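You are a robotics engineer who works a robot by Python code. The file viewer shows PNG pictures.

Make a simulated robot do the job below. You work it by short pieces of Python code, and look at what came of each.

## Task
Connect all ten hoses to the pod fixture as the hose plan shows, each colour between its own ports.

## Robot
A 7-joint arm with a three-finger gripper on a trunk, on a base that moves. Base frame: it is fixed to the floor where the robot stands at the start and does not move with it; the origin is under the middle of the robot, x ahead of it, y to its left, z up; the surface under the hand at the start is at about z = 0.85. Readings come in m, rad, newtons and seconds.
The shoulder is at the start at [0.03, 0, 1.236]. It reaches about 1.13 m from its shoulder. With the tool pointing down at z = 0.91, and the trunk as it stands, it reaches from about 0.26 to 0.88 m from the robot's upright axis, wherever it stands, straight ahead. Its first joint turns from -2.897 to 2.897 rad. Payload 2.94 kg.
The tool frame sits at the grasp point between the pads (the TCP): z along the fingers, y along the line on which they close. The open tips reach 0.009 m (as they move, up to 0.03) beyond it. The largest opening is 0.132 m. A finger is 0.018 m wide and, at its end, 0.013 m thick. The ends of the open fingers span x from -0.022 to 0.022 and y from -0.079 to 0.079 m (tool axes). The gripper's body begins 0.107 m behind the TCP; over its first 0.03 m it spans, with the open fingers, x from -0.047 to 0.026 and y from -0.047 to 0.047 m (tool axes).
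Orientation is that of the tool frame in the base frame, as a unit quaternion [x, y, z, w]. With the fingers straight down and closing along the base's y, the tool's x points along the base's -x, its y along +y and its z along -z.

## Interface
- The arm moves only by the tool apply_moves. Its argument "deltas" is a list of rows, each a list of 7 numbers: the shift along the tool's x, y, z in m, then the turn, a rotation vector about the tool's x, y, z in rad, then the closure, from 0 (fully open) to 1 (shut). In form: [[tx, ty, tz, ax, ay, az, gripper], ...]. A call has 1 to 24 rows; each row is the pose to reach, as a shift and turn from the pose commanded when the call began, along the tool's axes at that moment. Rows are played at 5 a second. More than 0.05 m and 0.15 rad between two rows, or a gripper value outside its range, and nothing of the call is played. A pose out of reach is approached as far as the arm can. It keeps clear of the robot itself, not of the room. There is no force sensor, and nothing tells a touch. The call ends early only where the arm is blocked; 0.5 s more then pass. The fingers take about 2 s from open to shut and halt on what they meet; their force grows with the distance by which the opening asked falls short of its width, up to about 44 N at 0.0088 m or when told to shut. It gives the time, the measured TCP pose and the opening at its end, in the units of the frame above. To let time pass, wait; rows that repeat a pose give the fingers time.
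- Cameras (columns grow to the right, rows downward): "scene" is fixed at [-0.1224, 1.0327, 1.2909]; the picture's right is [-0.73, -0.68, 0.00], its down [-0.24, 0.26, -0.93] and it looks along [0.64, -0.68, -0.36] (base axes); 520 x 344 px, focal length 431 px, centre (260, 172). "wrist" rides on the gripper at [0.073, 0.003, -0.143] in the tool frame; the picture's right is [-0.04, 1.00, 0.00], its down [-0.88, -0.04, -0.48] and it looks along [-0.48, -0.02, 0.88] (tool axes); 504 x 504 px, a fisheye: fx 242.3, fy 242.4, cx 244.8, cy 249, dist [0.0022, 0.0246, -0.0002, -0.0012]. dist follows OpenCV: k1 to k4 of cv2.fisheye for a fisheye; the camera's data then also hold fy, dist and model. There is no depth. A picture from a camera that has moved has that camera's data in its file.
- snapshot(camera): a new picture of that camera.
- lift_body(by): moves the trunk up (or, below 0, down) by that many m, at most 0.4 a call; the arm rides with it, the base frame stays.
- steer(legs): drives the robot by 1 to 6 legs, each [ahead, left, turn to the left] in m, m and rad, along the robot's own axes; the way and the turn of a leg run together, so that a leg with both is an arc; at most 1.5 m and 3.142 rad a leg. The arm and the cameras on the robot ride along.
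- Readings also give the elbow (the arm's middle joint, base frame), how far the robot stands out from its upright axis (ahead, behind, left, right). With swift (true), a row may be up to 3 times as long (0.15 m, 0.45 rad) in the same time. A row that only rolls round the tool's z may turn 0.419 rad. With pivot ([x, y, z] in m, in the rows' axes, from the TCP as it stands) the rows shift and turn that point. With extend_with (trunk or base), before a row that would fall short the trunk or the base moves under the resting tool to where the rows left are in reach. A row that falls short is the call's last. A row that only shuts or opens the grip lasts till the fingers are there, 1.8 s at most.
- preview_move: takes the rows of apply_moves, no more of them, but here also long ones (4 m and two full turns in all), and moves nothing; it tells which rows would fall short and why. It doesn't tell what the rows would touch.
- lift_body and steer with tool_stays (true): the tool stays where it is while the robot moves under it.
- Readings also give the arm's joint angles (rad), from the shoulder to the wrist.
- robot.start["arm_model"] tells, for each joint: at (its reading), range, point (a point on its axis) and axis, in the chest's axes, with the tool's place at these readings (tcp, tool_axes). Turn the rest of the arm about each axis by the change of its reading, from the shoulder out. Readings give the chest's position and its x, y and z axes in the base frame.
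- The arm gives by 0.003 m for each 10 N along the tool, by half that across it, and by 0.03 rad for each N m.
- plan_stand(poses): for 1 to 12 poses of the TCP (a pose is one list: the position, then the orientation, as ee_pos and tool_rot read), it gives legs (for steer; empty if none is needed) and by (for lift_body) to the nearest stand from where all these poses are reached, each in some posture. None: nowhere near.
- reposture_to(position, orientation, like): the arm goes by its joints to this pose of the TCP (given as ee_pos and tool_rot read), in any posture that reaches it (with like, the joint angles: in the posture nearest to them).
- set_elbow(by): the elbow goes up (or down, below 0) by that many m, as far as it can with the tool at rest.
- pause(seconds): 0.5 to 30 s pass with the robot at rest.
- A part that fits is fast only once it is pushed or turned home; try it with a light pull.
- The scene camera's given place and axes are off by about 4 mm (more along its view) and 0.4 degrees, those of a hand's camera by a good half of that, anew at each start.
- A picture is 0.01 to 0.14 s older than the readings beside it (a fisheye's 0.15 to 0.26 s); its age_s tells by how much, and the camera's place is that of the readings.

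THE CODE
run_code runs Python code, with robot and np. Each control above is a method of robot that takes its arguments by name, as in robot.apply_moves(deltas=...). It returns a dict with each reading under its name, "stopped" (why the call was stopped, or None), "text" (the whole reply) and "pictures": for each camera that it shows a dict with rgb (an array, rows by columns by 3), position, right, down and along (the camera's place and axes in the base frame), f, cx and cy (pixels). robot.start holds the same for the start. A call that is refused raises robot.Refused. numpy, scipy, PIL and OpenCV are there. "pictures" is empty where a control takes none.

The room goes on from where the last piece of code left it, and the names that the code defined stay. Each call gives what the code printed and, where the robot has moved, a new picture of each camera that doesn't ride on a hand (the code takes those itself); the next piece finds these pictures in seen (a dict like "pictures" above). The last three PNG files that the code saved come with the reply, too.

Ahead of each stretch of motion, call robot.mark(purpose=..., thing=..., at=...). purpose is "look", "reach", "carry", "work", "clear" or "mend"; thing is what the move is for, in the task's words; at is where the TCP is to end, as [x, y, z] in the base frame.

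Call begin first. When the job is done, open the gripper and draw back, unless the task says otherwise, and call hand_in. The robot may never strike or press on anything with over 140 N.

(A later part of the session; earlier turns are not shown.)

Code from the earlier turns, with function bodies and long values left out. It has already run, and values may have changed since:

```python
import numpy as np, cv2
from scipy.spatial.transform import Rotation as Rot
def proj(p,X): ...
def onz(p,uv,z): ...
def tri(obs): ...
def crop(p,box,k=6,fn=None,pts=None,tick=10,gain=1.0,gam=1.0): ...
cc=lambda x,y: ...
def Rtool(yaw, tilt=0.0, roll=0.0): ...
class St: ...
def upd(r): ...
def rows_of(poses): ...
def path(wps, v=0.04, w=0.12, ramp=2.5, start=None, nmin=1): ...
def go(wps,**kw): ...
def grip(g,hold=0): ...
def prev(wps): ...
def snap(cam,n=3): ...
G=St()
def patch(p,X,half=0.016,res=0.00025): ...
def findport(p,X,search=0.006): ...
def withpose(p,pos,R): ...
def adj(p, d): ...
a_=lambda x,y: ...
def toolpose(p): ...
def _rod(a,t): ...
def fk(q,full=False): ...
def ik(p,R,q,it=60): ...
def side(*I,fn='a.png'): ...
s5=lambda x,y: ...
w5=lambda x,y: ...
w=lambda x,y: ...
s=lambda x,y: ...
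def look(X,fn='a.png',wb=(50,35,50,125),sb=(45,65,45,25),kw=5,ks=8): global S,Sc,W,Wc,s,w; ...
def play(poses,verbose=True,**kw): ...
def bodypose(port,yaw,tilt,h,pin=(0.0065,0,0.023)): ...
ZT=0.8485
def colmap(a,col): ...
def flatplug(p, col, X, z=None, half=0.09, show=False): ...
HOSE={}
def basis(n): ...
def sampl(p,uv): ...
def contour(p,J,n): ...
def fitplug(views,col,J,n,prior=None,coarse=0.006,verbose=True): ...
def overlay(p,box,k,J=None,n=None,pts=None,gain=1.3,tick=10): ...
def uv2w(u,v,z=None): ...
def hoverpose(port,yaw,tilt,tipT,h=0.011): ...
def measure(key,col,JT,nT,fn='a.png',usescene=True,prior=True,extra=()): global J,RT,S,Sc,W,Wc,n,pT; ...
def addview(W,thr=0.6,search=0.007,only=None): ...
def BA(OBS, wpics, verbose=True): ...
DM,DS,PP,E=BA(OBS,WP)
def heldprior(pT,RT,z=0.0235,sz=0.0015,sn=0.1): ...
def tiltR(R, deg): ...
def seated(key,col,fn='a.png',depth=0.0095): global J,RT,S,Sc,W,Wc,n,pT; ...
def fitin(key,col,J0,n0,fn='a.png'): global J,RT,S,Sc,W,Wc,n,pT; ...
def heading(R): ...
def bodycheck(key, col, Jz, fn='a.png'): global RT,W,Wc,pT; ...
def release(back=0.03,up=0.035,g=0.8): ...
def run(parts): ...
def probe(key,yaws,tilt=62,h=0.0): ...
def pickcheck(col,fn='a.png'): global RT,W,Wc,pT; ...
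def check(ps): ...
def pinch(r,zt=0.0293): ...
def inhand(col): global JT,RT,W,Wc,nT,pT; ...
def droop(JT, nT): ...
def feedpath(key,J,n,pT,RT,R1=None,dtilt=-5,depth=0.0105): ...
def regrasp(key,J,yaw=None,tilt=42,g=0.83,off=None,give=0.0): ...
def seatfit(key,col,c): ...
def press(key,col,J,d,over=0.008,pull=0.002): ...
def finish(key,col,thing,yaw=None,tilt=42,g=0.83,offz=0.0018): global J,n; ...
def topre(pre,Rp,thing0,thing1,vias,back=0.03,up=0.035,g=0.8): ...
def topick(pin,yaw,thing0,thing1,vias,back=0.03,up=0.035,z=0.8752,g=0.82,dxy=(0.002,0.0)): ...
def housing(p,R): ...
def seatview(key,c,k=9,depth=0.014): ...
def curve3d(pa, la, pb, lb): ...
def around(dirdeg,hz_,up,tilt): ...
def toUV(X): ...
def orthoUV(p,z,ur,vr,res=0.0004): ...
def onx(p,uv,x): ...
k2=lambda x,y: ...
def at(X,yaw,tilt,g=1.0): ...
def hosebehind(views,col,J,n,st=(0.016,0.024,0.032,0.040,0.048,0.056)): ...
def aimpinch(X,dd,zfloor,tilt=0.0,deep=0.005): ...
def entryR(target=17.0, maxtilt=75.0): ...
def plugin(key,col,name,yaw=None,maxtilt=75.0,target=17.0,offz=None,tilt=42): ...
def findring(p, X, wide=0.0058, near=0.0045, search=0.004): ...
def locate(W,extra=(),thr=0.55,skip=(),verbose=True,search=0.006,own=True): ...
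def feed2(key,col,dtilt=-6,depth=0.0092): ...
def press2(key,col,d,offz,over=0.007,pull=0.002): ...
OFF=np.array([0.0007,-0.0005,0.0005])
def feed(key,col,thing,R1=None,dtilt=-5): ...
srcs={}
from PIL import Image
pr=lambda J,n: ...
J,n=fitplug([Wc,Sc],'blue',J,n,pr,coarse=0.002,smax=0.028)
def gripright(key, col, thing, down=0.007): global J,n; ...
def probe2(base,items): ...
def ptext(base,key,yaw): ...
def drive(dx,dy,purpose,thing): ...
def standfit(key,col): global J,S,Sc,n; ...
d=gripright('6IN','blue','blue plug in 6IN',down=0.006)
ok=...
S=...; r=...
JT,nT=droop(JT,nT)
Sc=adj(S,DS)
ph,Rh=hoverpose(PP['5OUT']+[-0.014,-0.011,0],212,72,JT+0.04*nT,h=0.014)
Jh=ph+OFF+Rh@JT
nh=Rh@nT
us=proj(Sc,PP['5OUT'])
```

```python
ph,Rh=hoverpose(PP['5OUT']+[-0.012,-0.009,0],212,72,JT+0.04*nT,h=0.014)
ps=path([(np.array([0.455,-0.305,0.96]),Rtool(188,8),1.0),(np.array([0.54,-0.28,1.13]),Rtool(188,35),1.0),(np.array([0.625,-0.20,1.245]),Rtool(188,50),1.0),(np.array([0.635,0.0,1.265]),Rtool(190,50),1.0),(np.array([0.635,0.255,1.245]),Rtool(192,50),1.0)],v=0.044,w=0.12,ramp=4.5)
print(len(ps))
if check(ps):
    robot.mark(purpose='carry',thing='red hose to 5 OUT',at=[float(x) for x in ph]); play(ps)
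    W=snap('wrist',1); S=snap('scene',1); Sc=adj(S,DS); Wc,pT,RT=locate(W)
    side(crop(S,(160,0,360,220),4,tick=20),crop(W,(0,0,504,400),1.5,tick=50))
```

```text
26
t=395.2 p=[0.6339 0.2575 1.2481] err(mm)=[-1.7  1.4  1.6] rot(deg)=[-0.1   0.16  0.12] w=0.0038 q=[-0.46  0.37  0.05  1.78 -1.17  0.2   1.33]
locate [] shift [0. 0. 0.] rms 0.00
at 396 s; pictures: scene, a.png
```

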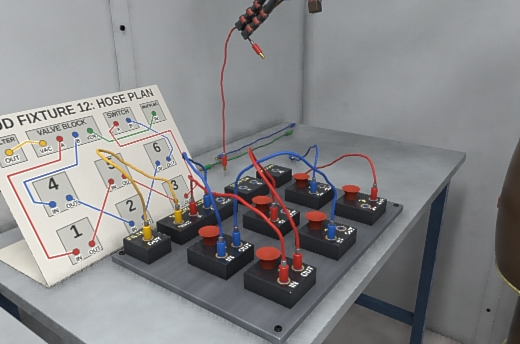

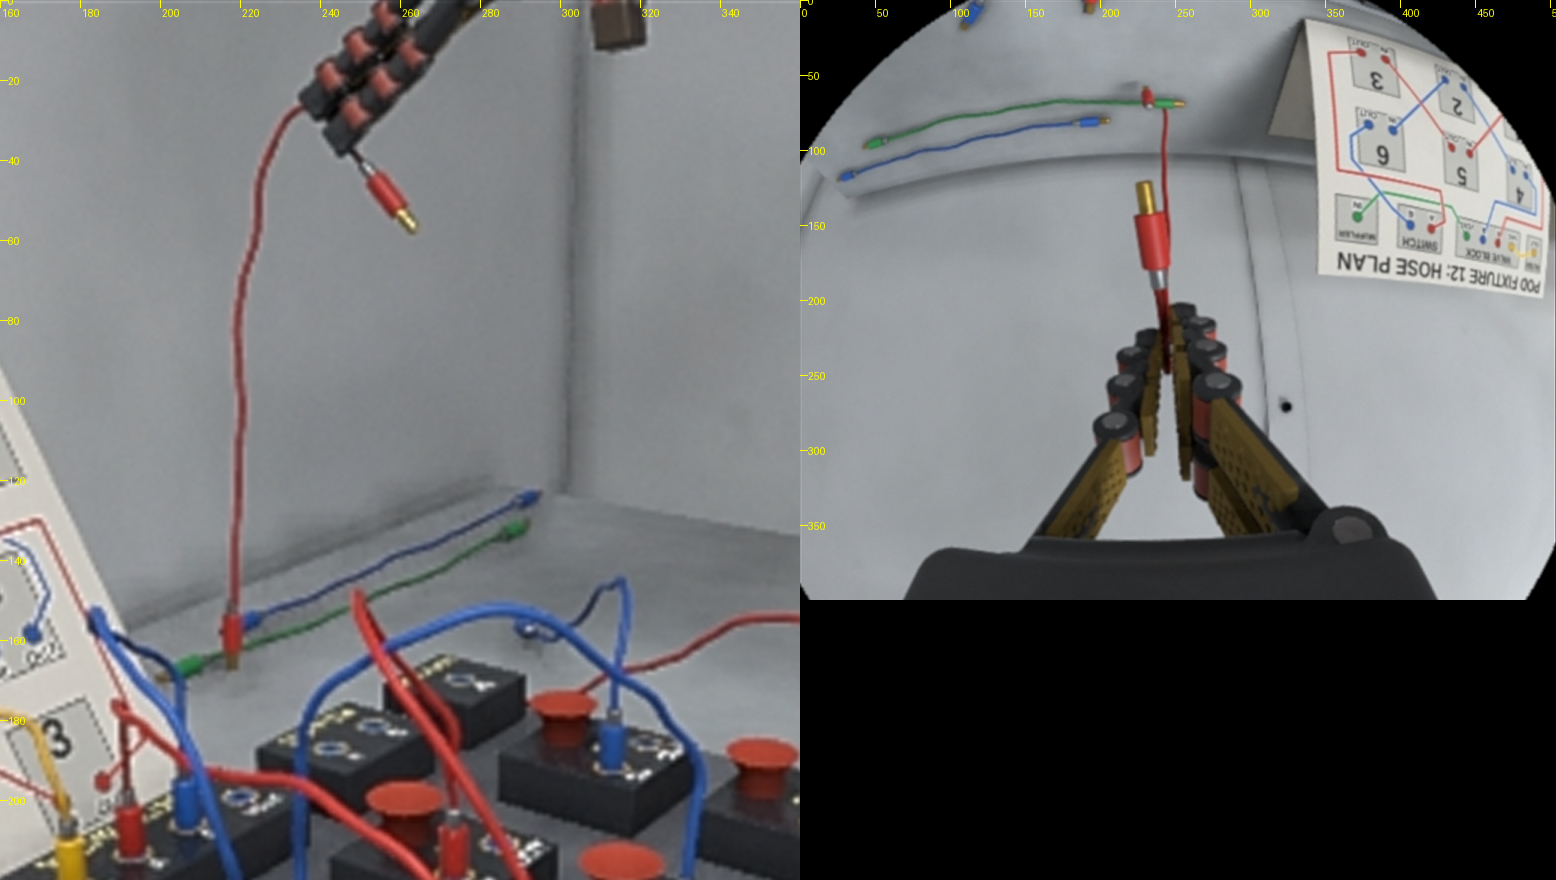

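```python
print(tri([(Sc,(218,167)),(Wc,(231,58))]))
for i in range(3):
    S=snap('scene',1); m=colmap(S['rgb'][145:172,195:245],'red'); yy,xx=np.nonzero(m>0.25); print(S.get('age_s'),(xx[yy>8].mean()+195).round(1),yy.max()+145)
print(G.r['clock'])
```

```text
(array([0.7574252 , 0.26531866, 0.8544622 ]), [array([0.21, 0.12]), array([0.15, 0.31])])
0.023 221.8 160
0.037 222.7 162
0.03 224.0 165
395.2
at 399 s; pictures: none, as the robot has not moved
```

```python
ps=path([(np.array([0.612,0.268,1.205]),Rtool(193,51),1.0),(np.array([0.54,0.32,1.155]),Rtool(199,57),1.0),(np.array([0.43,0.385,1.07]),Rtool(209,68),1.0),(ph+[0,0,0.012],Rh,1.0),(ph,Rh,1.0)],v=0.03,w=0.12,ramp=2.5)
print(len(ps))
if check(ps):
    play(ps); measure('5OUT','red',JT,nT); crop(S,(170,90,430,260),5,'b.png',tick=20)
```

```text
17
t=406.0 p=[0.3673 0.4153 0.9961] err(mm)=[-1.4 -0.3  0.7] rot(deg)=[-0.1   0.19  0.27] w=0.0038 q=[-0.94 -0.16  1.6   1.3  -2.67  0.89  2.96]
locate ['5OUT'] shift [-0.4 -0.1 -0.9] rms 0.05
fit edges [40, 44] rms 0.31
JT [41.6 -2.  22.4] nT [ 0.993 -0.092 -0.072] tip-port [-19.9 -10.6  16.1] lean 23.2 true-cmd [-2.6 -0.4  0.6]
at 407 s; pictures: scene, a.png, b.png
```

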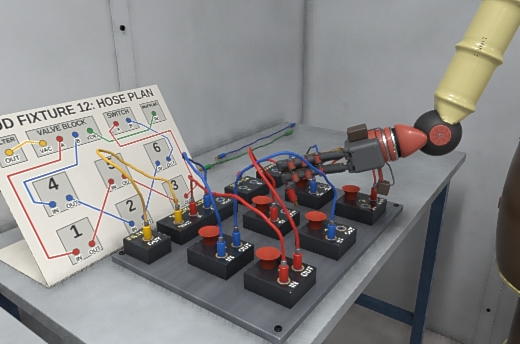

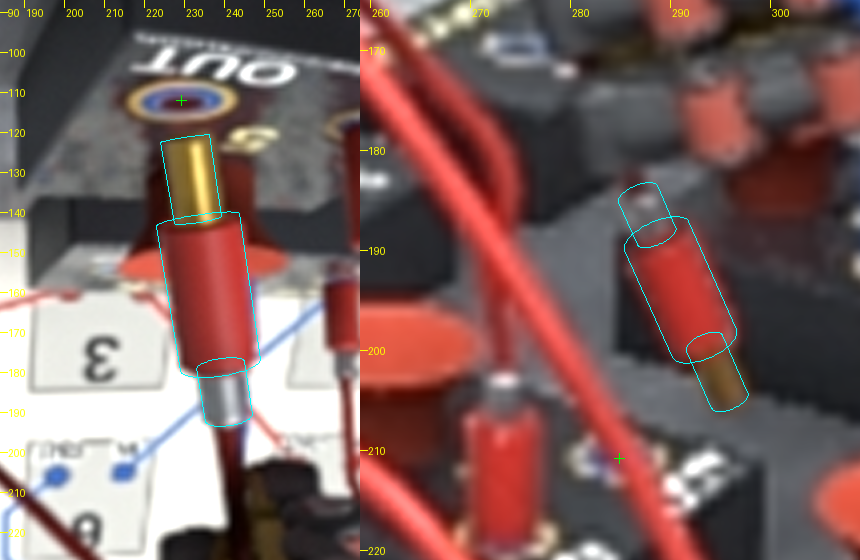

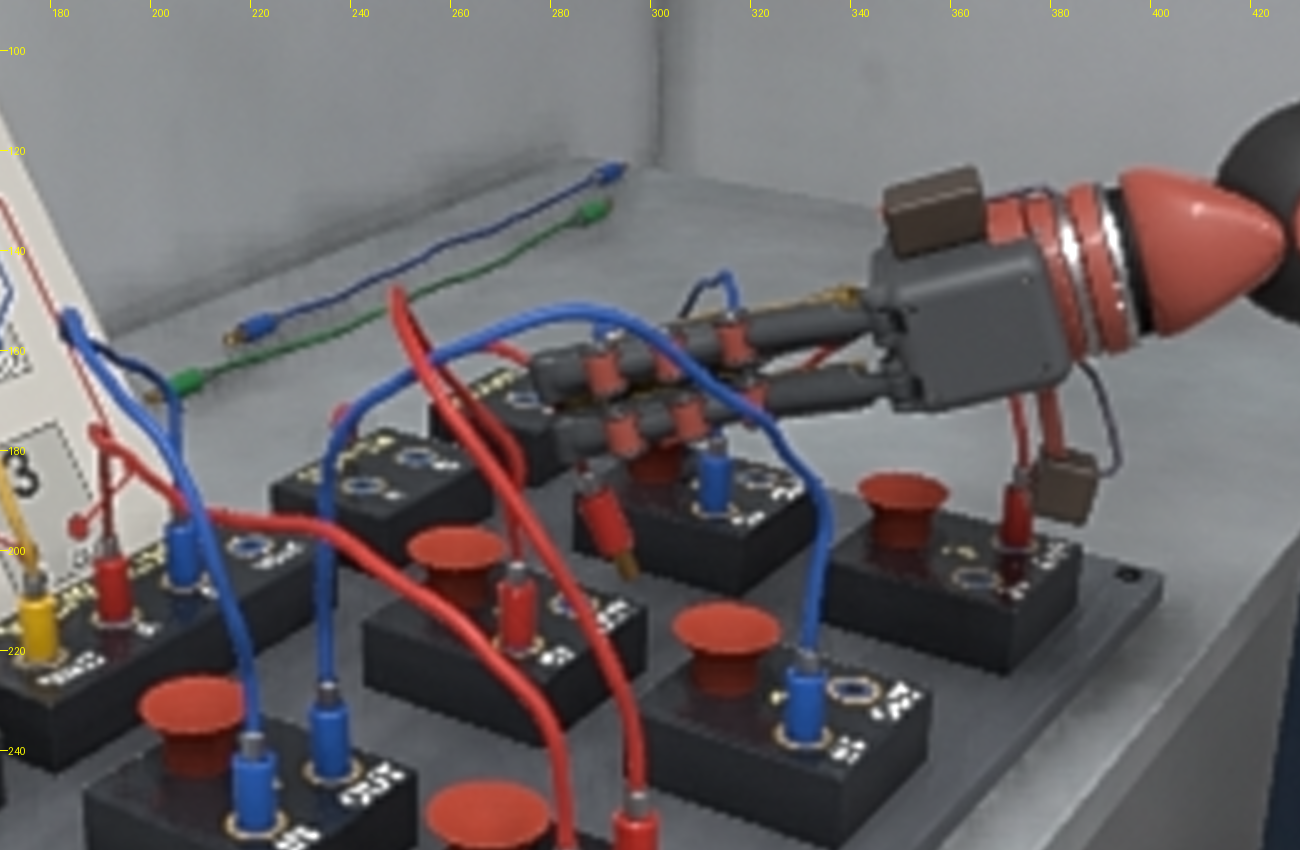

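```python
G.sc=False
plugin('5OUT','red','red',maxtilt=77,target=18)
```

```text
tilt 76.5 lean 18.0 housing bottom 25
preview would fall short: row 4, 5, 6, 7, 8, 9 (row 4: joint 3, 7 at its end (1 is at the shoulder); short by 0.005 m and 0.035 rad; another posture of the arm reaches the last pose; with extend_with the robot looks for a place from which the rows are in reach)
False
at 407 s; pictures: scene
```

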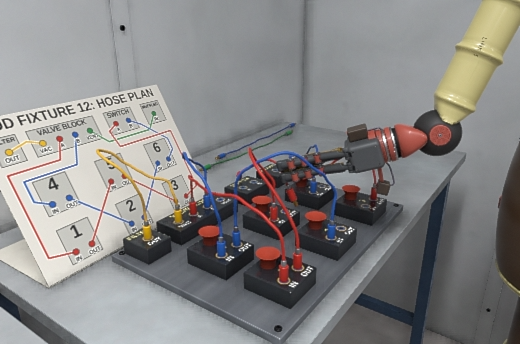

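```python
def entryR2(dyaw,rollfr,target=18.0,maxtilt=77.0):
    nT_=G.cR.T@n; R=Rot.from_euler('z',np.radians(dyaw)).as_matrix()@G.cR; ax=R[:,1]
    R=R@Rot.from_euler('z',-rollfr*np.arctan2(nT_[1],nT_[0])).as_matrix()
    t0=np.degrees(np.arccos(-G.cR[2,2])); best=None
    for t in np.arange(-25,maxtilt-t0+0.01,0.5):
        R1=Rot.from_rotvec(-np.radians(t)*ax).as_matrix()@R; m=R1@nT_
        if m[:2]@(-R1[:2,2])<=0: continue
        e=abs(np.degrees(np.arccos(-m[2]))-target)
        if best is None or e<best[0]: best=(e,t,R1,np.degrees(np.arccos(-m[2])))
    return best[2],t0+best[1],best[3]
def reach(ps):
    idx=np.unique(np.round(np.linspace(0,len(ps)-1,min(24,len(ps)))).astype(int))
    return 'every row is in reach' in robot.preview_move(deltas=rows_of([ps[i] for i in idx]))['text']
for dy in (-10,-5,0,5,10):
    o=[]
    for rf in (0,0.4,0.8):
        R1,t,l=entryR2(dy,rf); fa,fb,n1=feedpath('5OUT',J,n,pT,RT,R1,dtilt=-9); o.append((rf,round(t,1),round(l,1),reach(fa+fb)))
    print(dy,o)
print([ (j['range']) for j in robot.start['arm_model']['joints']] if 'joints' in robot.start['arm_model'] else robot.start['arm_model'].keys())
```

```text
-10 [(0, np.float64(77.0), np.float64(18.3), True), (0.4, np.float64(77.0), np.float64(17.8), True), (0.8, np.float64(76.5), np.float64(18.0), True)]
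-5 [(0, np.float64(77.0), np.float64(18.3), True), (0.4, np.float64(77.0), np.float64(17.8), True), (0.8, np.float64(76.5), np.float64(18.0), True)]
0 [(0, np.float64(77.0), np.float64(18.3), True), (0.4, np.float64(77.0), np.float64(17.8), True), (0.8, np.float64(76.5), np.float64(18.0), False)]
5 [(0, np.float64(77.0), np.float64(18.3), True), (0.4, np.float64(77.0), np.float64(17.8), False), (0.8, np.float64(76.5), np.float64(18.0), False)]
10 [(0, np.float64(77.0), np.float64(18.3), False), (0.4, np.float64(77.0), np.float64(17.8), False), (0.8, np.float64(76.5), np.float64(18.0), False)]
dict_keys(['at', 'range', 'point', 'axis', 'slides', 'tcp', 'tool_axes'])
at 407 s; pictures: scene
```

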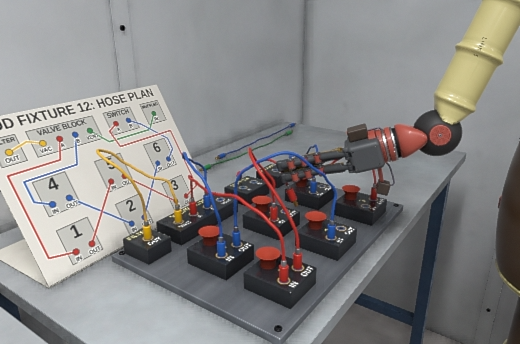

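```python
def plugin2(key,col,name,dyaw,rf,target=18,maxtilt=77,yaw=None,tilt=42):
    y0=heading(G.cR)+dyaw; oz=pT[2]-G.cp[2]; R1,t,l=entryR2(dyaw,rf,target,maxtilt); print('tilt %.1f lean %.1f'%(t,l))
    G.dt=-min(9,max(3,t-60)); G.oz=oz; ok=feed(key,col,'%s into %s'%(name,key),R1=R1,dtilt=G.dt); print(ok)
    if ok:
        Image.open('a.png').save('b.png'); finish(key,col,'%s plug in %s'%(name,key),yaw=y0 if yaw is None else yaw,offz=oz+0.0008,tilt=tilt)
plugin2('5OUT','red','red',-5,0.4)
```

```text
tilt 77.0 lean 17.8
t=409.5 p=[0.3825 0.4196 0.9791] err(mm)=[-1.4  0.3  2.1] rot(deg)=[0.06 0.05 0.01] w=0.0038 q=[-0.97 -0.01  1.61  1.17 -2.56  1.02  2.98]
locate ['5OUT'] shift [-0.  -0.7 -1.1] rms 0.05
fit edges [29] rms 0.48
JT [40.8 -3.  30.2] tip-port [ 0.7 -0.9  0.4] lean 30.4 true-cmd [-1.2  0.5  1.6]
not caught
False
at 410 s; pictures: scene, b.png
```

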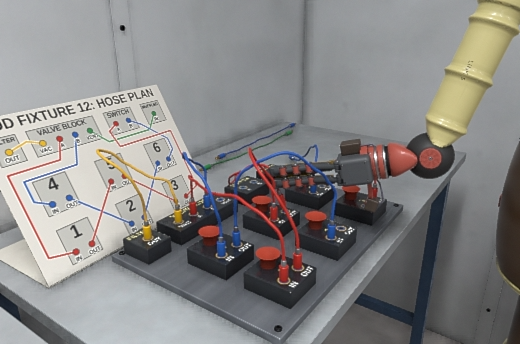

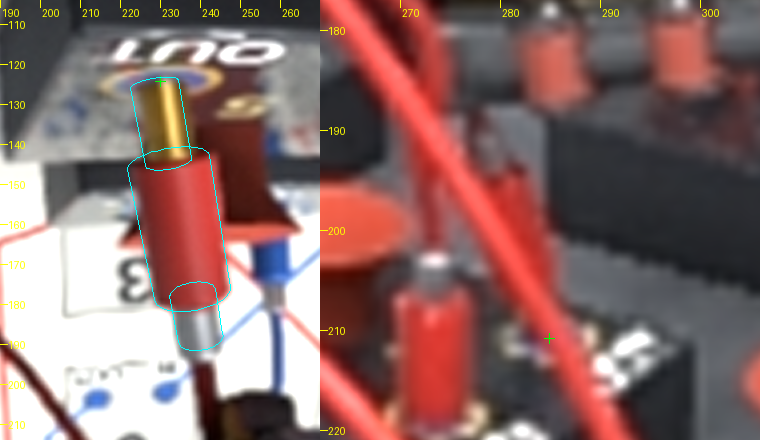

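```python
port=PP['5OUT']; n1=RT@np.array([0.993,-0.092,-0.072]); J1=pT+RT@np.array([0.0405,-0.002,0.0224])
print('rigid tip',((J1+0.04*n1-port)*1000).round(1))
J,n=fitplug([Wc,Sc],'red',J1,n1,heldprior(pT,RT,z=0.0224,sz=0.003,sn=0.2),coarse=0,smax=0.034)
print('JT',(RT.T@(J-pT)*1000).round(1),'tip-port',((J+0.04*n-port)*1000).round(1),'lean %.1f'%np.degrees(np.arccos(-n[2])))
u=proj(Wc,port); us=proj(Sc,port)
side(overlay(Wc,(u[0]-30,u[1]-15,u[0]+30,u[1]+80),7,J,n,pts=[u],gain=1.2),overlay(Sc,(us[0]-16,us[1]-30,us[0]+14,us[1]+8),16,J,n,pts=[us],gain=1.4),crop(Wc,(u[0]-18,u[1]-10,u[0]+18,u[1]+25),14,tick=0))
```

```text
rigid tip [ 0.2  0.3 -0.8]
fit edges [28, 30] rms 0.39
JT [41.6 -2.5 21.5] tip-port [ 0.4 -1.2 -1.9] lean 17.8
at 410 s; pictures: a.png
```

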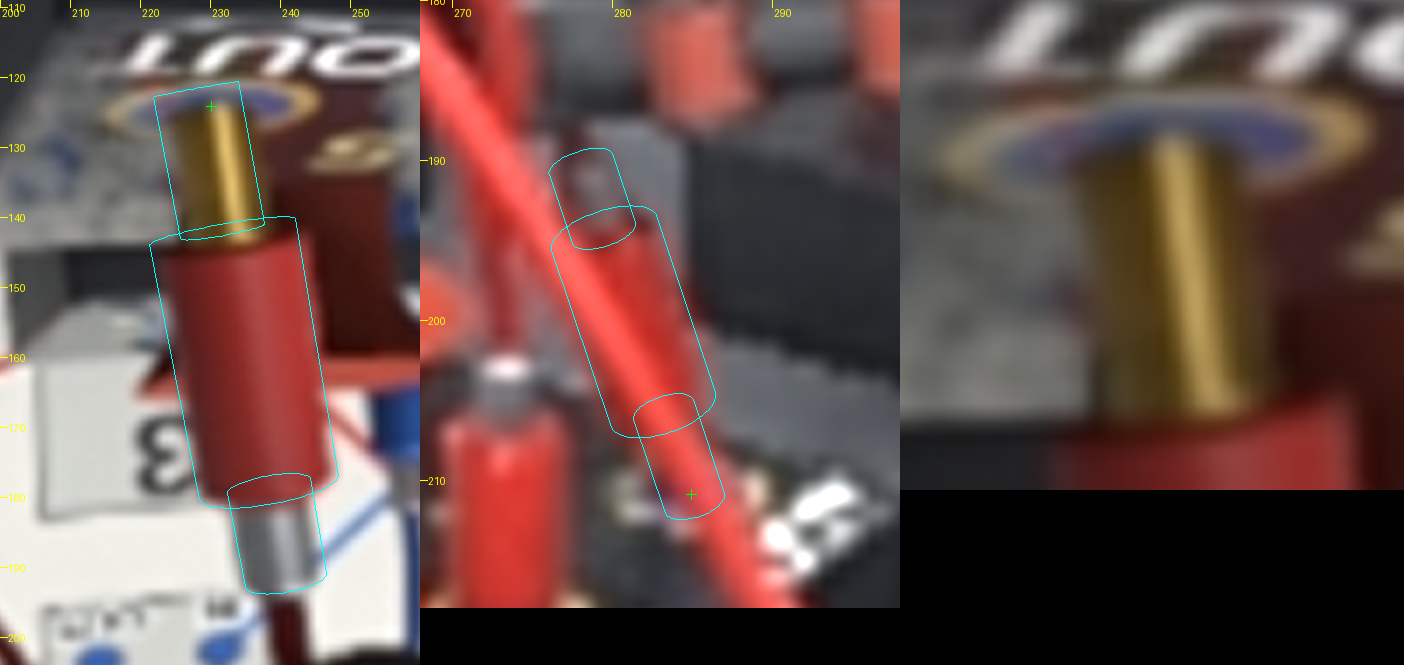

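```python
G.sc=True
J=J+np.array([-0.0003,0.0008,0.0004])
ok=feed2('5OUT','red',dtilt=G.dt); print(ok,n)
```

```text
t=410.9 p=[0.3771 0.415  0.9763] err(mm)=[-2.3  1.3  3. ] rot(deg)=[ 0.26 -0.54  0.48] w=0.0038 q=[-0.96 -0.08  1.55  1.26 -2.54  0.83  2.94]
locate ['5OUT', '6OUT'] shift [-2.1 -0.   1.1] rms 0.18
fit edges [30, 27] rms 0.29
JT [39.3 -1.9 27.3] tip-port [-0.2  0.1 -5.5] lean 5.9 true-cmd [-1.9  0.8  4.4]
True [-0.09351422 -0.04196081 -0.99473332]
at 411 s; pictures: scene, a.png
```

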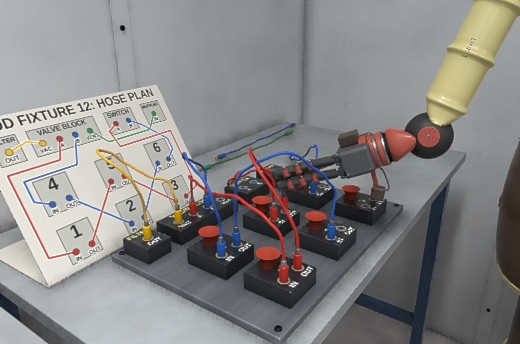

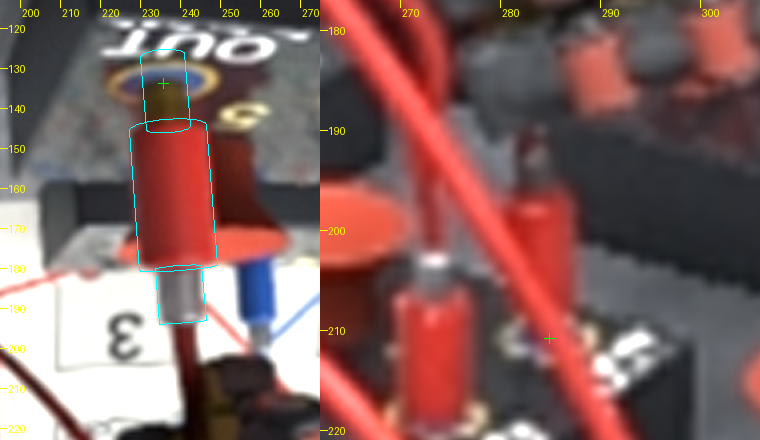

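```python
finish('5OUT','red','red plug in 5OUT',yaw=202,offz=0.0025)
```

```text
t=413.8 p=[0.3719 0.4135 0.9421] err(mm)=[-4.   0.9  0.2] rot(deg)=[-0.11 -0.17 -0.07] w=0.0221 q=[-0.93  0.1   1.16  1.4  -2.02  0.4   2.48]
locate ['5OUT', 'SA', 'SB', '2OUT', '6OUT'] shift [-0.2  0.8  0.6] rms 0.18
fit edges [27] rms 0.14
depth 6.3 JT [ 1.4 -0.3 16.4] true-cmd [-2.   1.5  1.6]
t=416.8 p=[0.3726 0.4117 0.9363] err(mm)=[-2.4  0.3  9.2] rot(deg)=[ 0.13 -0.49  0.11] w=0.0139 q=[-0.93  0.11  1.19  1.36 -2.04  0.4   2.5 ]
t=417.5 p=[0.3728 0.4117 0.9365] err(mm)=[-2.2  0.3 -0.7] rot(deg)=[-0.06  0.06  0.34] w=0.0139 q=[-0.92  0.1   1.18  1.38 -2.03  0.39  2.48]
travel 7.1, give on push 8.1, rise on pull 0.47, give on pull -1.5, depth 14.4
at 418 s; pictures: scene, a.png
```

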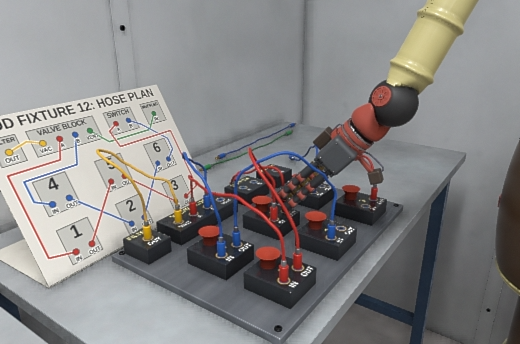

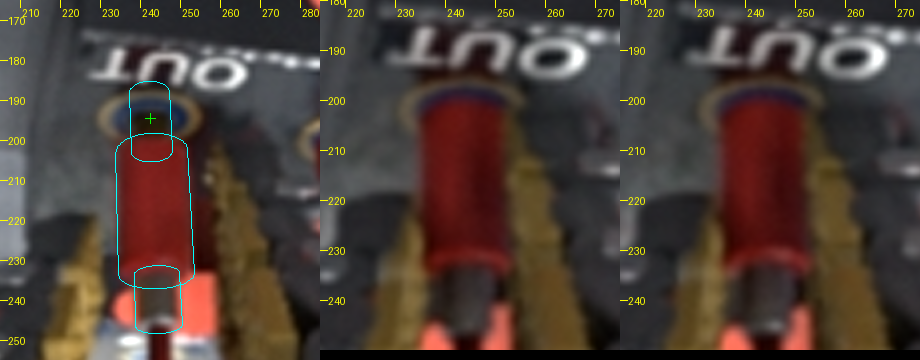

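```python
S=snap('scene',6); Sc=adj(S,DS); W=snap('wrist',2); Wc,pT,RT=locate(W,skip=('5OUT',))
crop(S,(215,130,335,200),10,'a.png',gain=1.2); crop(W,(0,0,504,400),2.4,'b.png',tick=50,gain=1.2)
```

```text
locate ['2OUT', '6OUT'] shift [-0.   0.8 -0.3] rms 0.11
at 418 s; pictures: a.png, b.png
```

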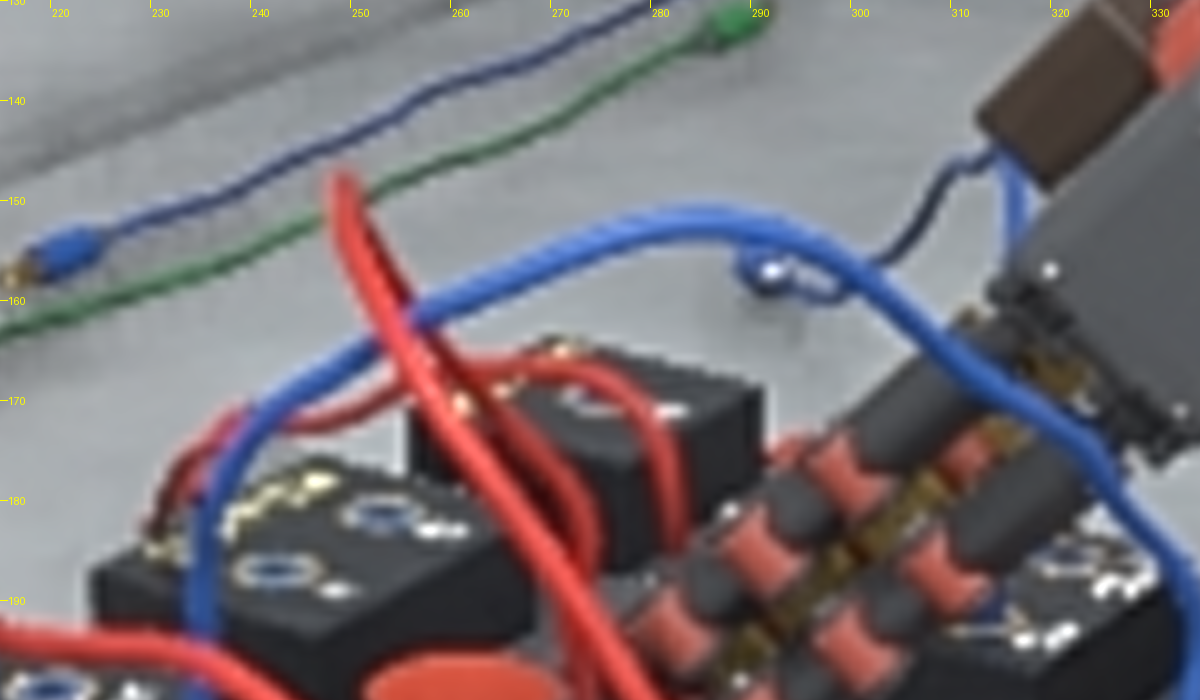

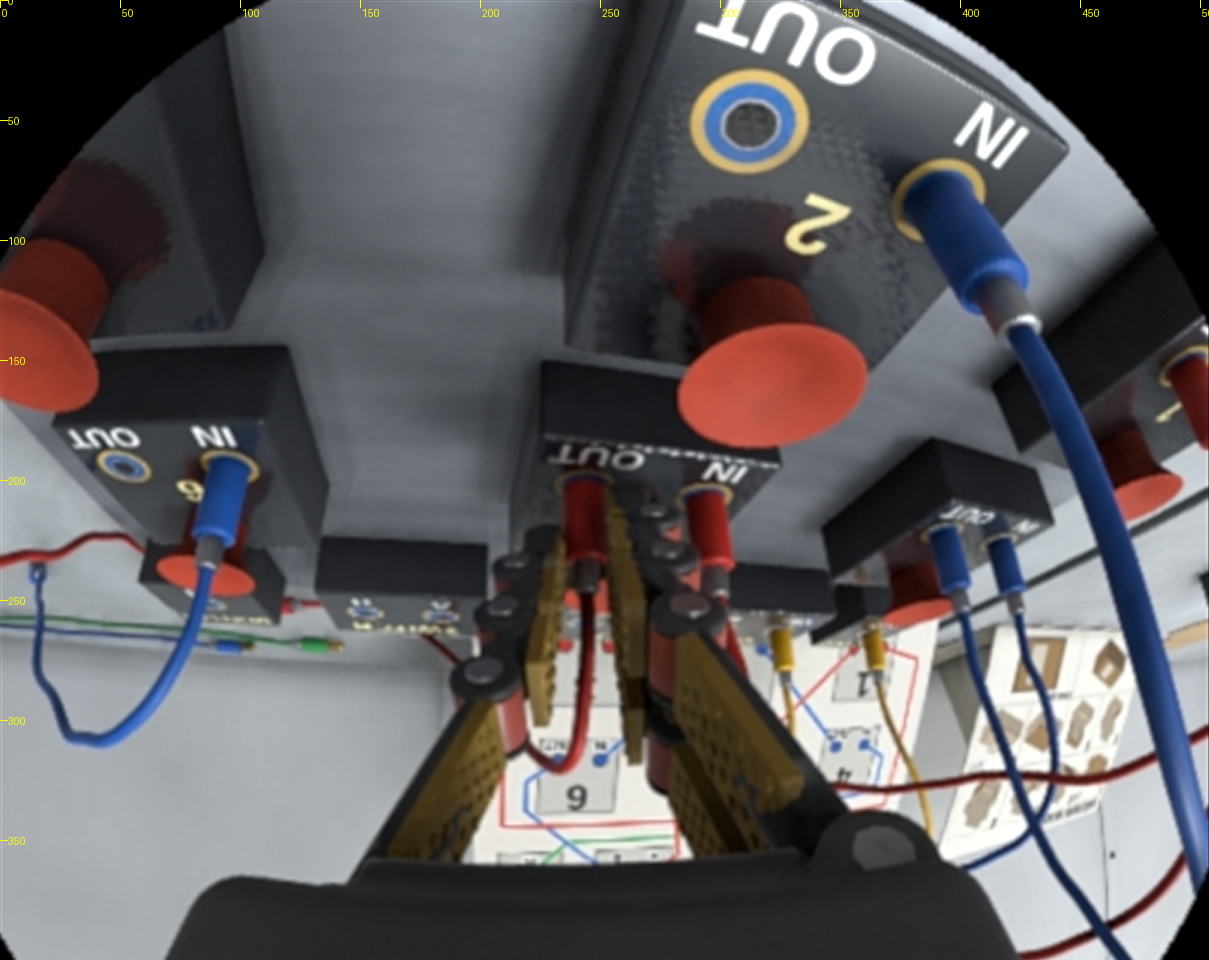

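```python
print(tri([(Sc,(290.7,156.8)),(Wc,(15.5,238.5))]))
for uv,X in curve3d(Sc,[(295,158.5),(298,159.3),(303,156.5),(307,152),(310,147),(314,145.5)],Wc,[(15.5,239),(16,246),(17,256),(16,268),(15.5,278),(20,290),(28,305),(42,308),(60,297),(76,275),(85,250)]): print(uv,X.round(3))
print('red',onz(Wc,np.array([119.5,252.]),ZT+0.007).round(3),onz(Wc,np.array([133,251.5]),ZT+0.004).round(3))
print(onz(Sc,np.array([237,172.]),ZT+0.007).round(3),onz(Sc,np.array([230,182.]),ZT+0.004).round(3))
crop(W,(0,215,150,285),8,'a.png',gain=1.2)
```

```text
(array([0.65870601, 0.05688872, 0.85349788]), [array([-0.14,  0.58]), array([-0.49,  0.82])])
(295, 158.5) [0.618 0.086 0.867]
(295, 158.5) [0.478 0.266 0.948]
(298, 159.3) [0.594 0.103 0.875]
(298, 159.3) [0.465 0.27  0.95 ]
(303, 156.5) [0.548 0.141 0.904]
(303, 156.5) [0.45  0.271 0.961]
(307, 152) [0.515 0.169 0.931]
(307, 152) [0.442 0.267 0.972]
(310, 147) [0.491 0.189 0.955]
(310, 147) [0.444 0.254 0.981]
(314, 145.5) [0.452 0.227 0.977]
(314, 145.5) [0.441 0.242 0.983]
red [0.663 0.279 0.856] [0.661 0.305 0.852]
[0.688 0.258 0.856] [0.654 0.316 0.852]
at 418 s; pictures: a.png
```

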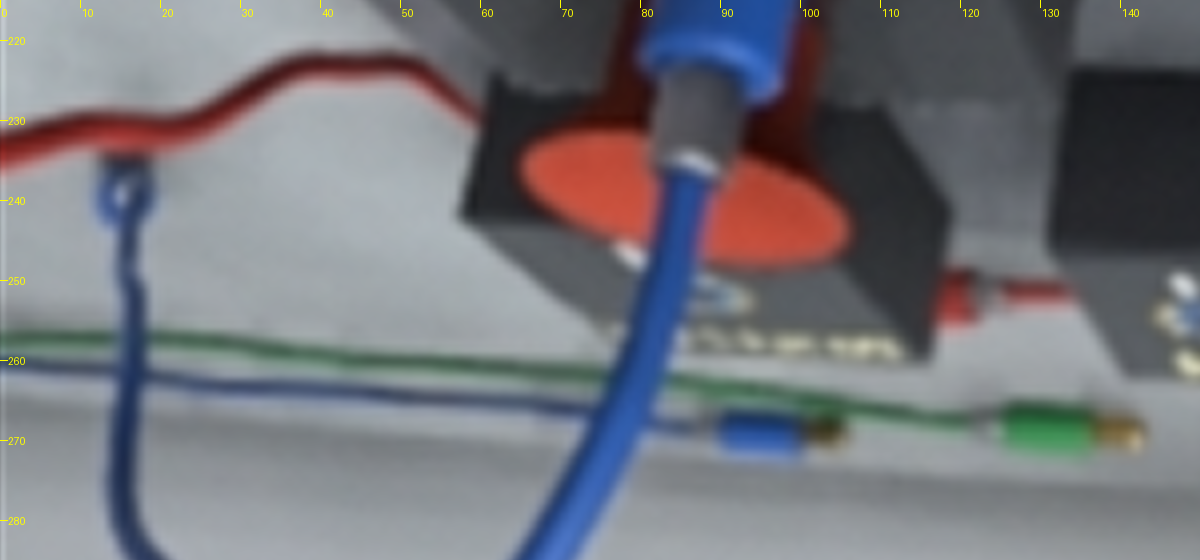

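```python
pre=np.array([0.616,0.086,0.943])
ok=topre(pre,Rtool(324),'red plug in 5OUT','free end of the blue hose from 6 IN',
  [(np.array([0.33,0.385,1.045]),Rtool(203,28)),(np.array([0.375,0.29,1.10]),Rtool(230,6)),(np.array([0.55,0.135,1.065]),Rtool(298,0)),(pre+[0,0,0.04],Rtool(322))])
print(ok)
if ok:
    W=snap('wrist',2); S=snap('scene',4); Sc=adj(S,DS); Wc,pT,RT=locate(W)
    r=flatplug(Wc,'blue',(0.657,0.058)); print(r,((pT-G.cp)*1000).round(1))
    J,n=fitplug([Wc,Sc],'blue',r['C']-r['n']*0.013+[0,0,0.001],r['n']+[0,0,-0.1],lambda J,n:np.array([((J+0.026*n)[2]-ZT-0.0075)/0.001]))
    print(J,n)
    us=proj(Sc,J); side(overlay(Wc,(170,90,320,320),4,J,n,tick=20),overlay(Sc,(us[0]-25,us[1]-45,us[0]+35,us[1]+15),10,J,n))
```

```text
t=419.6 p=[0.3296 0.3868 1.0478] err(mm)=[-1.   0.7  1.3] rot(deg)=[ 0.04 -0.01  0.21] w=0.0265 q=[-0.9   0.27  0.33  1.99 -1.13  0.25  1.57]
t=424.7 p=[0.6157 0.0893 0.9432] err(mm)=[-0.9  2.2 -1.3] rot(deg)=[-0.22  0.07  0.11] w=0.0265 q=[-0.18  0.94 -0.04  1.46 -0.    0.78 -2.33]
True
locate [] shift [0. 0. 0.] rms 0.00
{'C': array([0.64991285, 0.06455477, 0.8555    ]), 'n': array([ 0.78452365, -0.62009889, -0.        ]), 'yaw': -38.323356490746264, 'pin': array([0.60868231, 0.09786182, 0.8485    ]), 'hyaw': -35.61137302330131, 'sc': 0.7170817255973816} [0.4 1.8 1.7]
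fit edges [42, 11] rms 0.26
[0.64280549 0.07018142 0.86924736] [ 0.64359073 -0.52230981 -0.55944922]
at 425 s; pictures: scene, a.png
```

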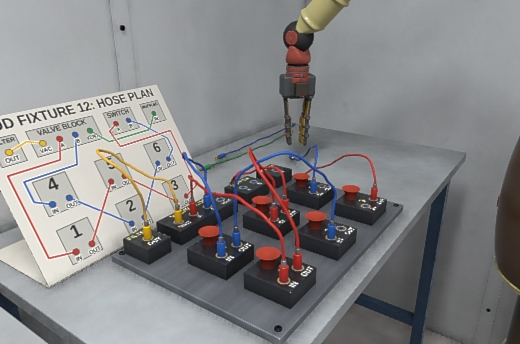

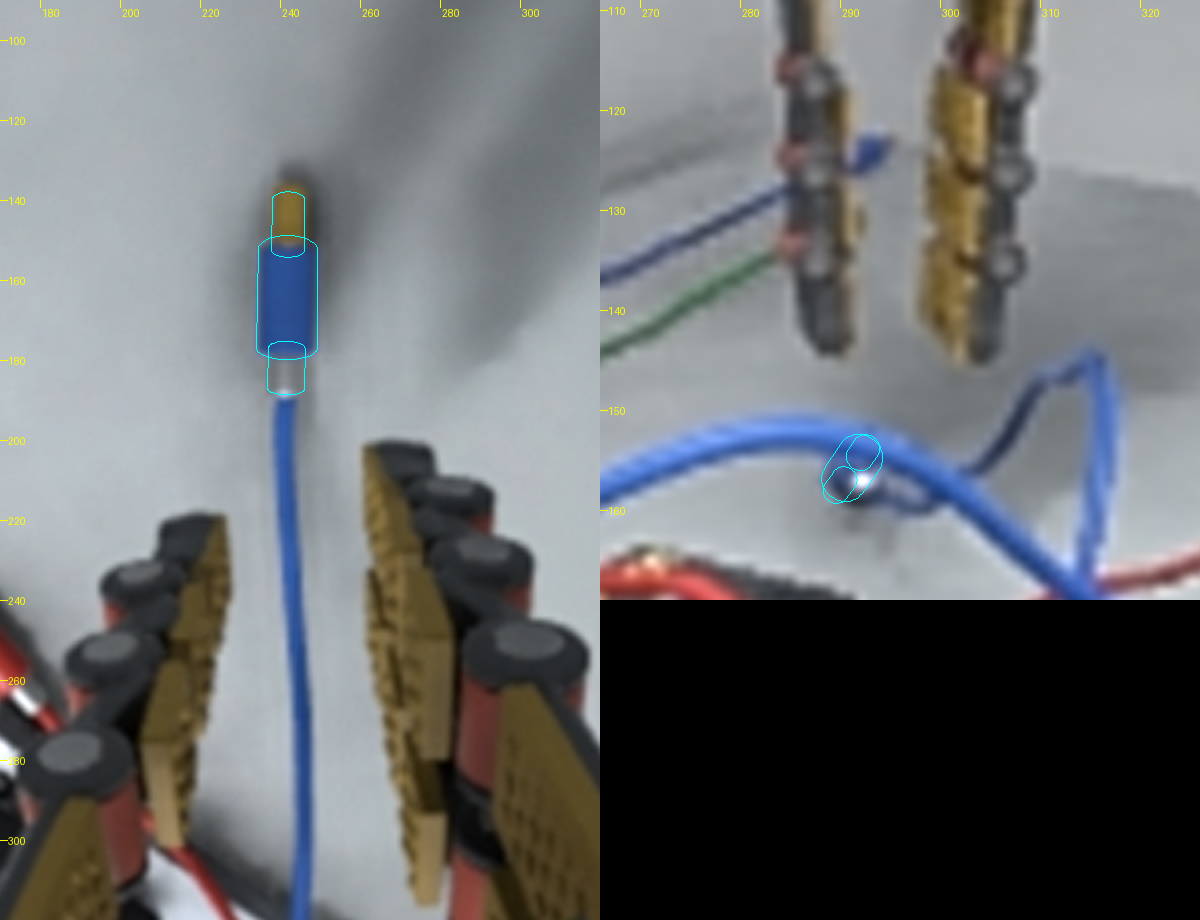

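```python
print(tri([(Sc,(292.3,157.3)),(Wc,(241.2,189))]))
for uv,X in curve3d(Wc,[(241,195),(241.3,205),(242,220),(243,235),(244.3,250),(245.5,270),(246,290),(245.3,315)],Sc,[(292.3,157.3),(294,158.2),(296,159.3),(298,159.7),(300,158.8),(303,156.5),(307,152),(310,147)]): print(uv,X.round(4))
print(onz(Wc,np.array([241.8,135.]),ZT+0.004).round(4))
crop(S,(280,145,315,168),30,'a.png',gain=1.2,tick=2)
```

```text
(array([0.63387174, 0.07870309, 0.86530103]), [array([ 0.19, -0.  ]), array([-0.59, -0.13])])
(241, 195) [0.6291 0.0821 0.8661]
(241.3, 205) [0.6215 0.0878 0.868 ]
(242, 220) [0.6098 0.0963 0.8707]
(243, 235) [0.5978 0.1046 0.874 ]
(244.3, 250) [0.5858 0.1126 0.8785]
(245.5, 270) [0.5711 0.1228 0.8876]
(246, 290) [0.5571 0.1333 0.8976]
(245.3, 315) [0.5399 0.1479 0.9106]
[0.6728 0.0462 0.8525]
at 425 s; pictures: a.png
```

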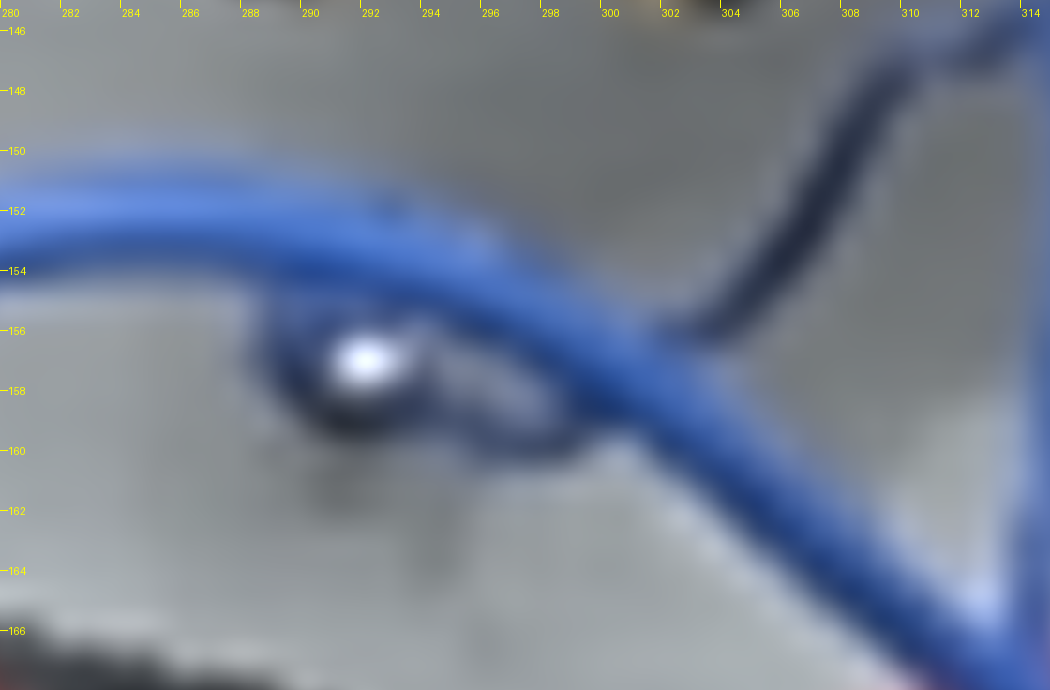

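```python
X=np.array([0.6098,0.0963,0.8707]); dd=np.array([0.6291-0.5978,0.0821-0.1046,0.8661-0.874]); dd/=np.linalg.norm(dd)
p,R=aimpinch(X,dd,ZT,tilt=12,deep=0.006); pk=p-np.array([0.0004,0.0018,0.0012]); print(p,heading(R))
ps=path([(pk,R,0.86)],v=0.02,w=0.1,ramp=1.3)+[(pk,R,1.0)]
if check(ps):
    robot.mark(purpose='reach',thing='free end of the blue hose from 6 IN',at=[float(x) for x in pk]); play(ps)
    W=snap('wrist',2); Wc,pT,RT=locate(W,verbose=False)
    J,n=fitplug([Wc],'blue',pT+RT@[0.04,0,0.0225],RT@[1,0,0],heldprior(pT,RT,z=0.0228,sz=0.002,sn=0.06)); JT=RT.T@(J-pT); nT=RT.T@n; print(JT*1000,nT)
    side(overlay(Wc,(180,110,310,290),4,J,n,tick=20))
```

```text
[0.61359844 0.09356949 0.89270832] -35.71046309301485
t=427.4 p=[0.6137 0.0957 0.8947] err(mm)=[-0.1  2.8  1.7] rot(deg)=[0.03 0.05 0.23] w=0.0042 q=[-0.13  1.1  -0.05  1.29  0.18  0.96 -2.5 ]
fit edges [48] rms 0.23
[40.01456246  0.27789606 26.10380006] [0.99930793 0.02316161 0.02910676]
at 427 s; pictures: scene, a.png
```

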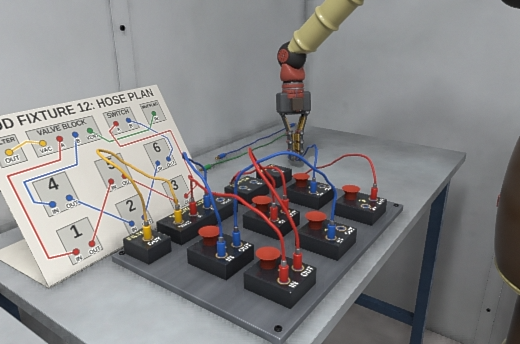

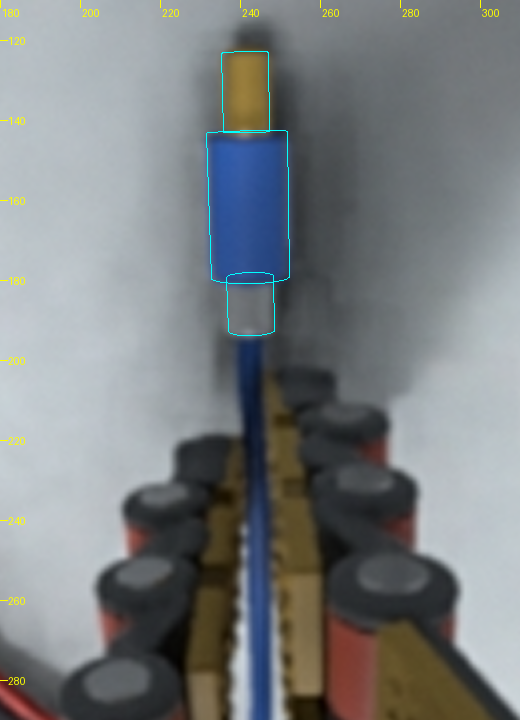

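```python
JT=np.array([0.0402,-0.003,0.0238]); nT=np.array([0.995,-0.08,-0.02])
for hy in (182,176,170):
    ph,Rh=hoverpose(PP['2OUT']+[-0.008,-0.006,0],hy,71,JT+0.04*nT,h=0.015)
    ps=path([(np.array([0.60,0.10,0.965]),Rtool(318,18),1.0),(np.array([0.49,0.10,1.07]),Rtool(283,24),1.0),(np.array([0.355,0.175,1.115]),Rtool(232,32),1.0),(np.array([0.27,0.295,1.10]),Rtool(hy+12,52),1.0),(ph+[0.002,-0.015,0.045],Rtool(hy+1,68),1.0),(ph+[0,0,0.01],Rh,1.0),(ph,Rh,1.0)],v=0.035,w=0.13,ramp=2.5)
    R1=Rtool(hy,77)@Rot.from_euler('z',0.06).as_matrix(); pe=PP['2OUT']-R1@(JT+0.04*nT)
    print(hy,len(ps),reach(ps),reach(ps+[(pe,R1,1.0)]))
```

```text
182 27 True True
176 28 True True
170 29 True True
at 427 s; pictures: scene
```

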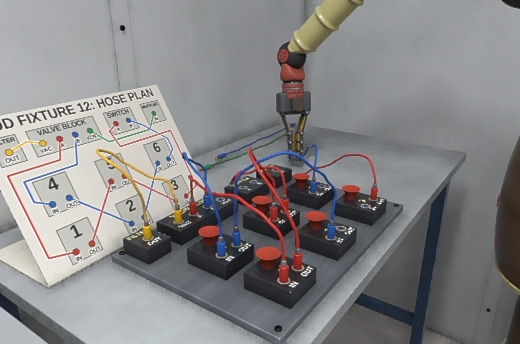

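```python
hy=180
ph,Rh=hoverpose(PP['2OUT']+[-0.008,-0.006,0],hy,71,JT+0.04*nT,h=0.015)
ps=path([(np.array([0.60,0.10,0.965]),Rtool(318,18),1.0),(np.array([0.49,0.10,1.07]),Rtool(283,24),1.0),(np.array([0.355,0.175,1.115]),Rtool(232,32),1.0),(np.array([0.27,0.295,1.10]),Rtool(hy+12,52),1.0),(ph+[0.002,-0.015,0.045],Rtool(hy+1,68),1.0),(ph+[0,0,0.01],Rh,1.0),(ph,Rh,1.0)],v=0.035,w=0.13,ramp=2.5)
if check(ps):
    robot.mark(purpose='carry',thing='blue hose to 2 OUT',at=[float(x) for x in ph]); play(ps)
    measure('2OUT','blue',JT,nT); crop(S,(200,90,460,280),5,'b.png',tick=20)
```

```text
t=435.3 p=[0.253  0.4025 0.9962] err(mm)=[-1.6  1.2  1.9] rot(deg)=[-0.13  0.12  0.19] w=0.0042 q=[-1.39 -0.08  1.63  1.08  1.58 -1.19 -0.55]
locate ['2OUT', '3IN'] shift [-1.4 -2.7  0.8] rms 0.12
fit edges [48, 38] rms 0.24
JT [39.4 -2.3 27.8] nT [ 0.996 -0.068  0.052] tip-port [-4.8 -3.3 14.8] lean 16.9 true-cmd [-2.3  1.4  1.9]
at 435 s; pictures: scene, a.png, b.png
```

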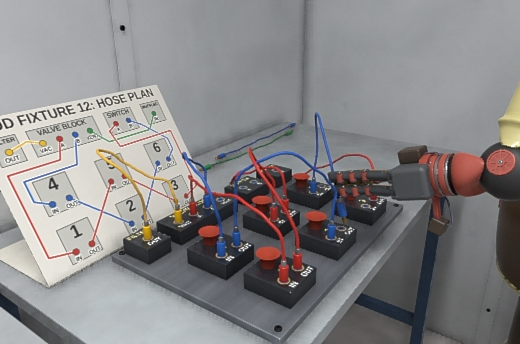

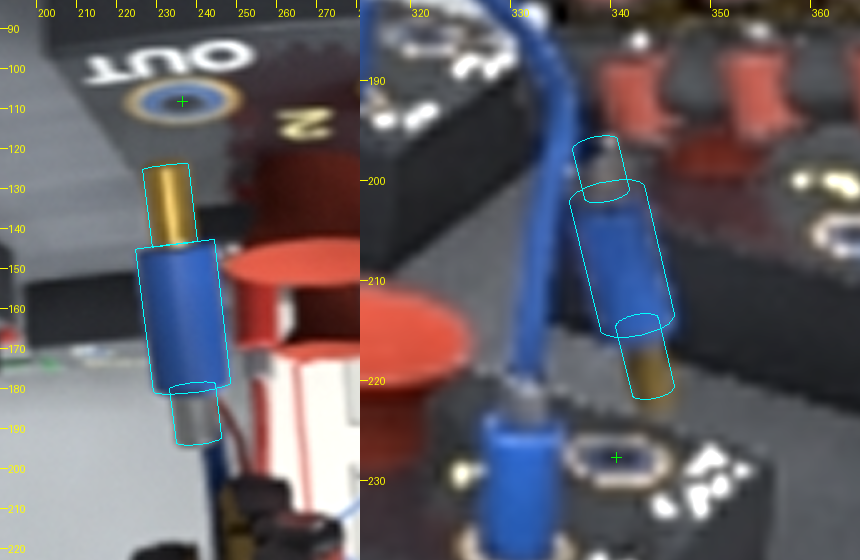

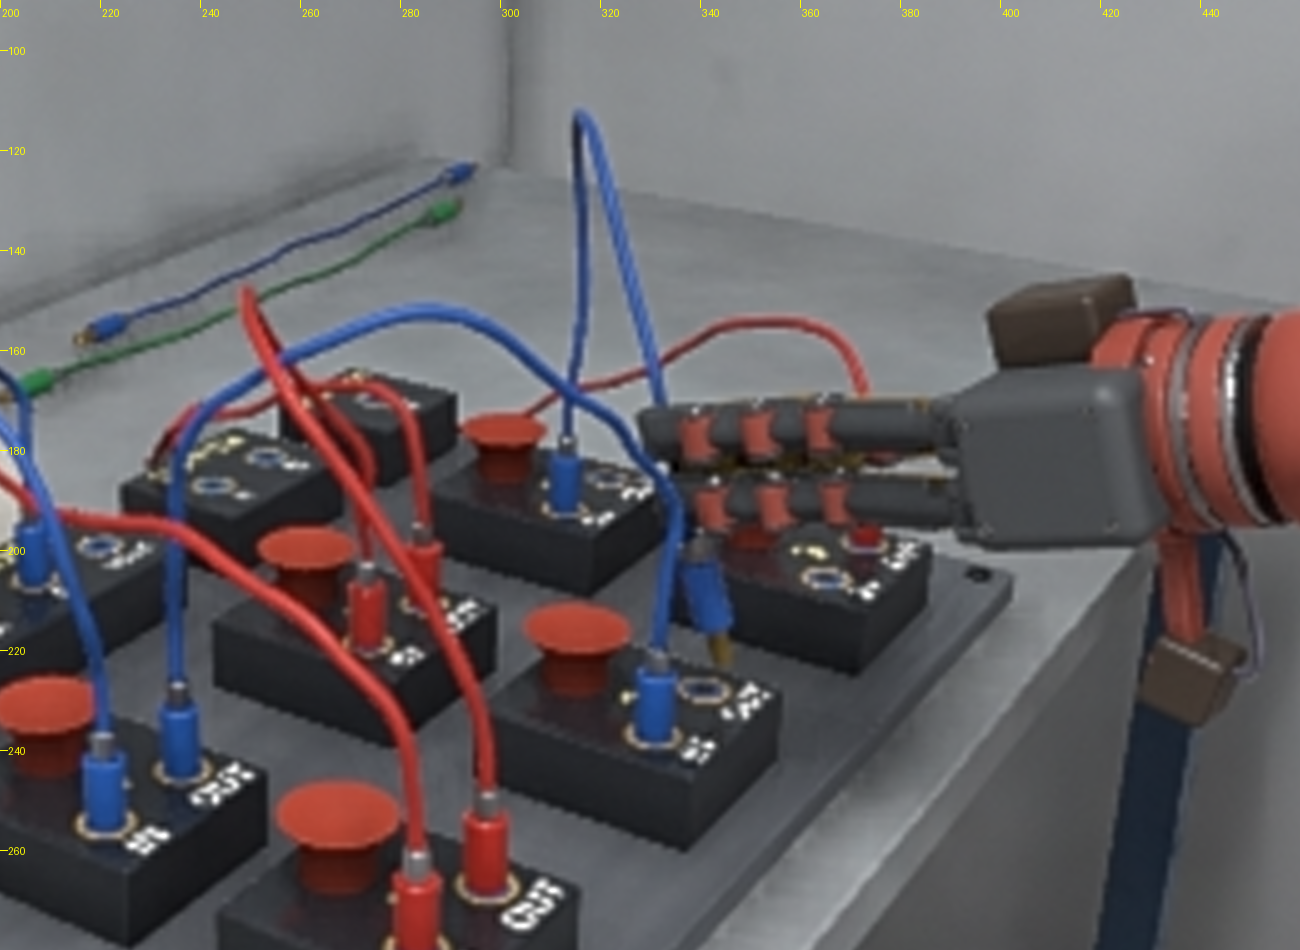

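```python
JT0=RT.T@(J-pT); nT0=RT.T@n
measure('2OUT','blue',JT0,nT0); crop(W,(200,170,300,330),6,'b.png',gain=1.6)
print(G.w)
```

```text
locate ['2OUT', '3IN'] shift [-1.2 -2.   0.8] rms 0.11
fit edges [48, 39] rms 0.26
JT [39.5 -2.2 27. ] nT [ 0.996 -0.069  0.056] tip-port [-5.2 -2.5 15. ] lean 16.6 true-cmd [-2.1  2.1  1.9]
0.0042
at 435 s; pictures: a.png, b.png
```

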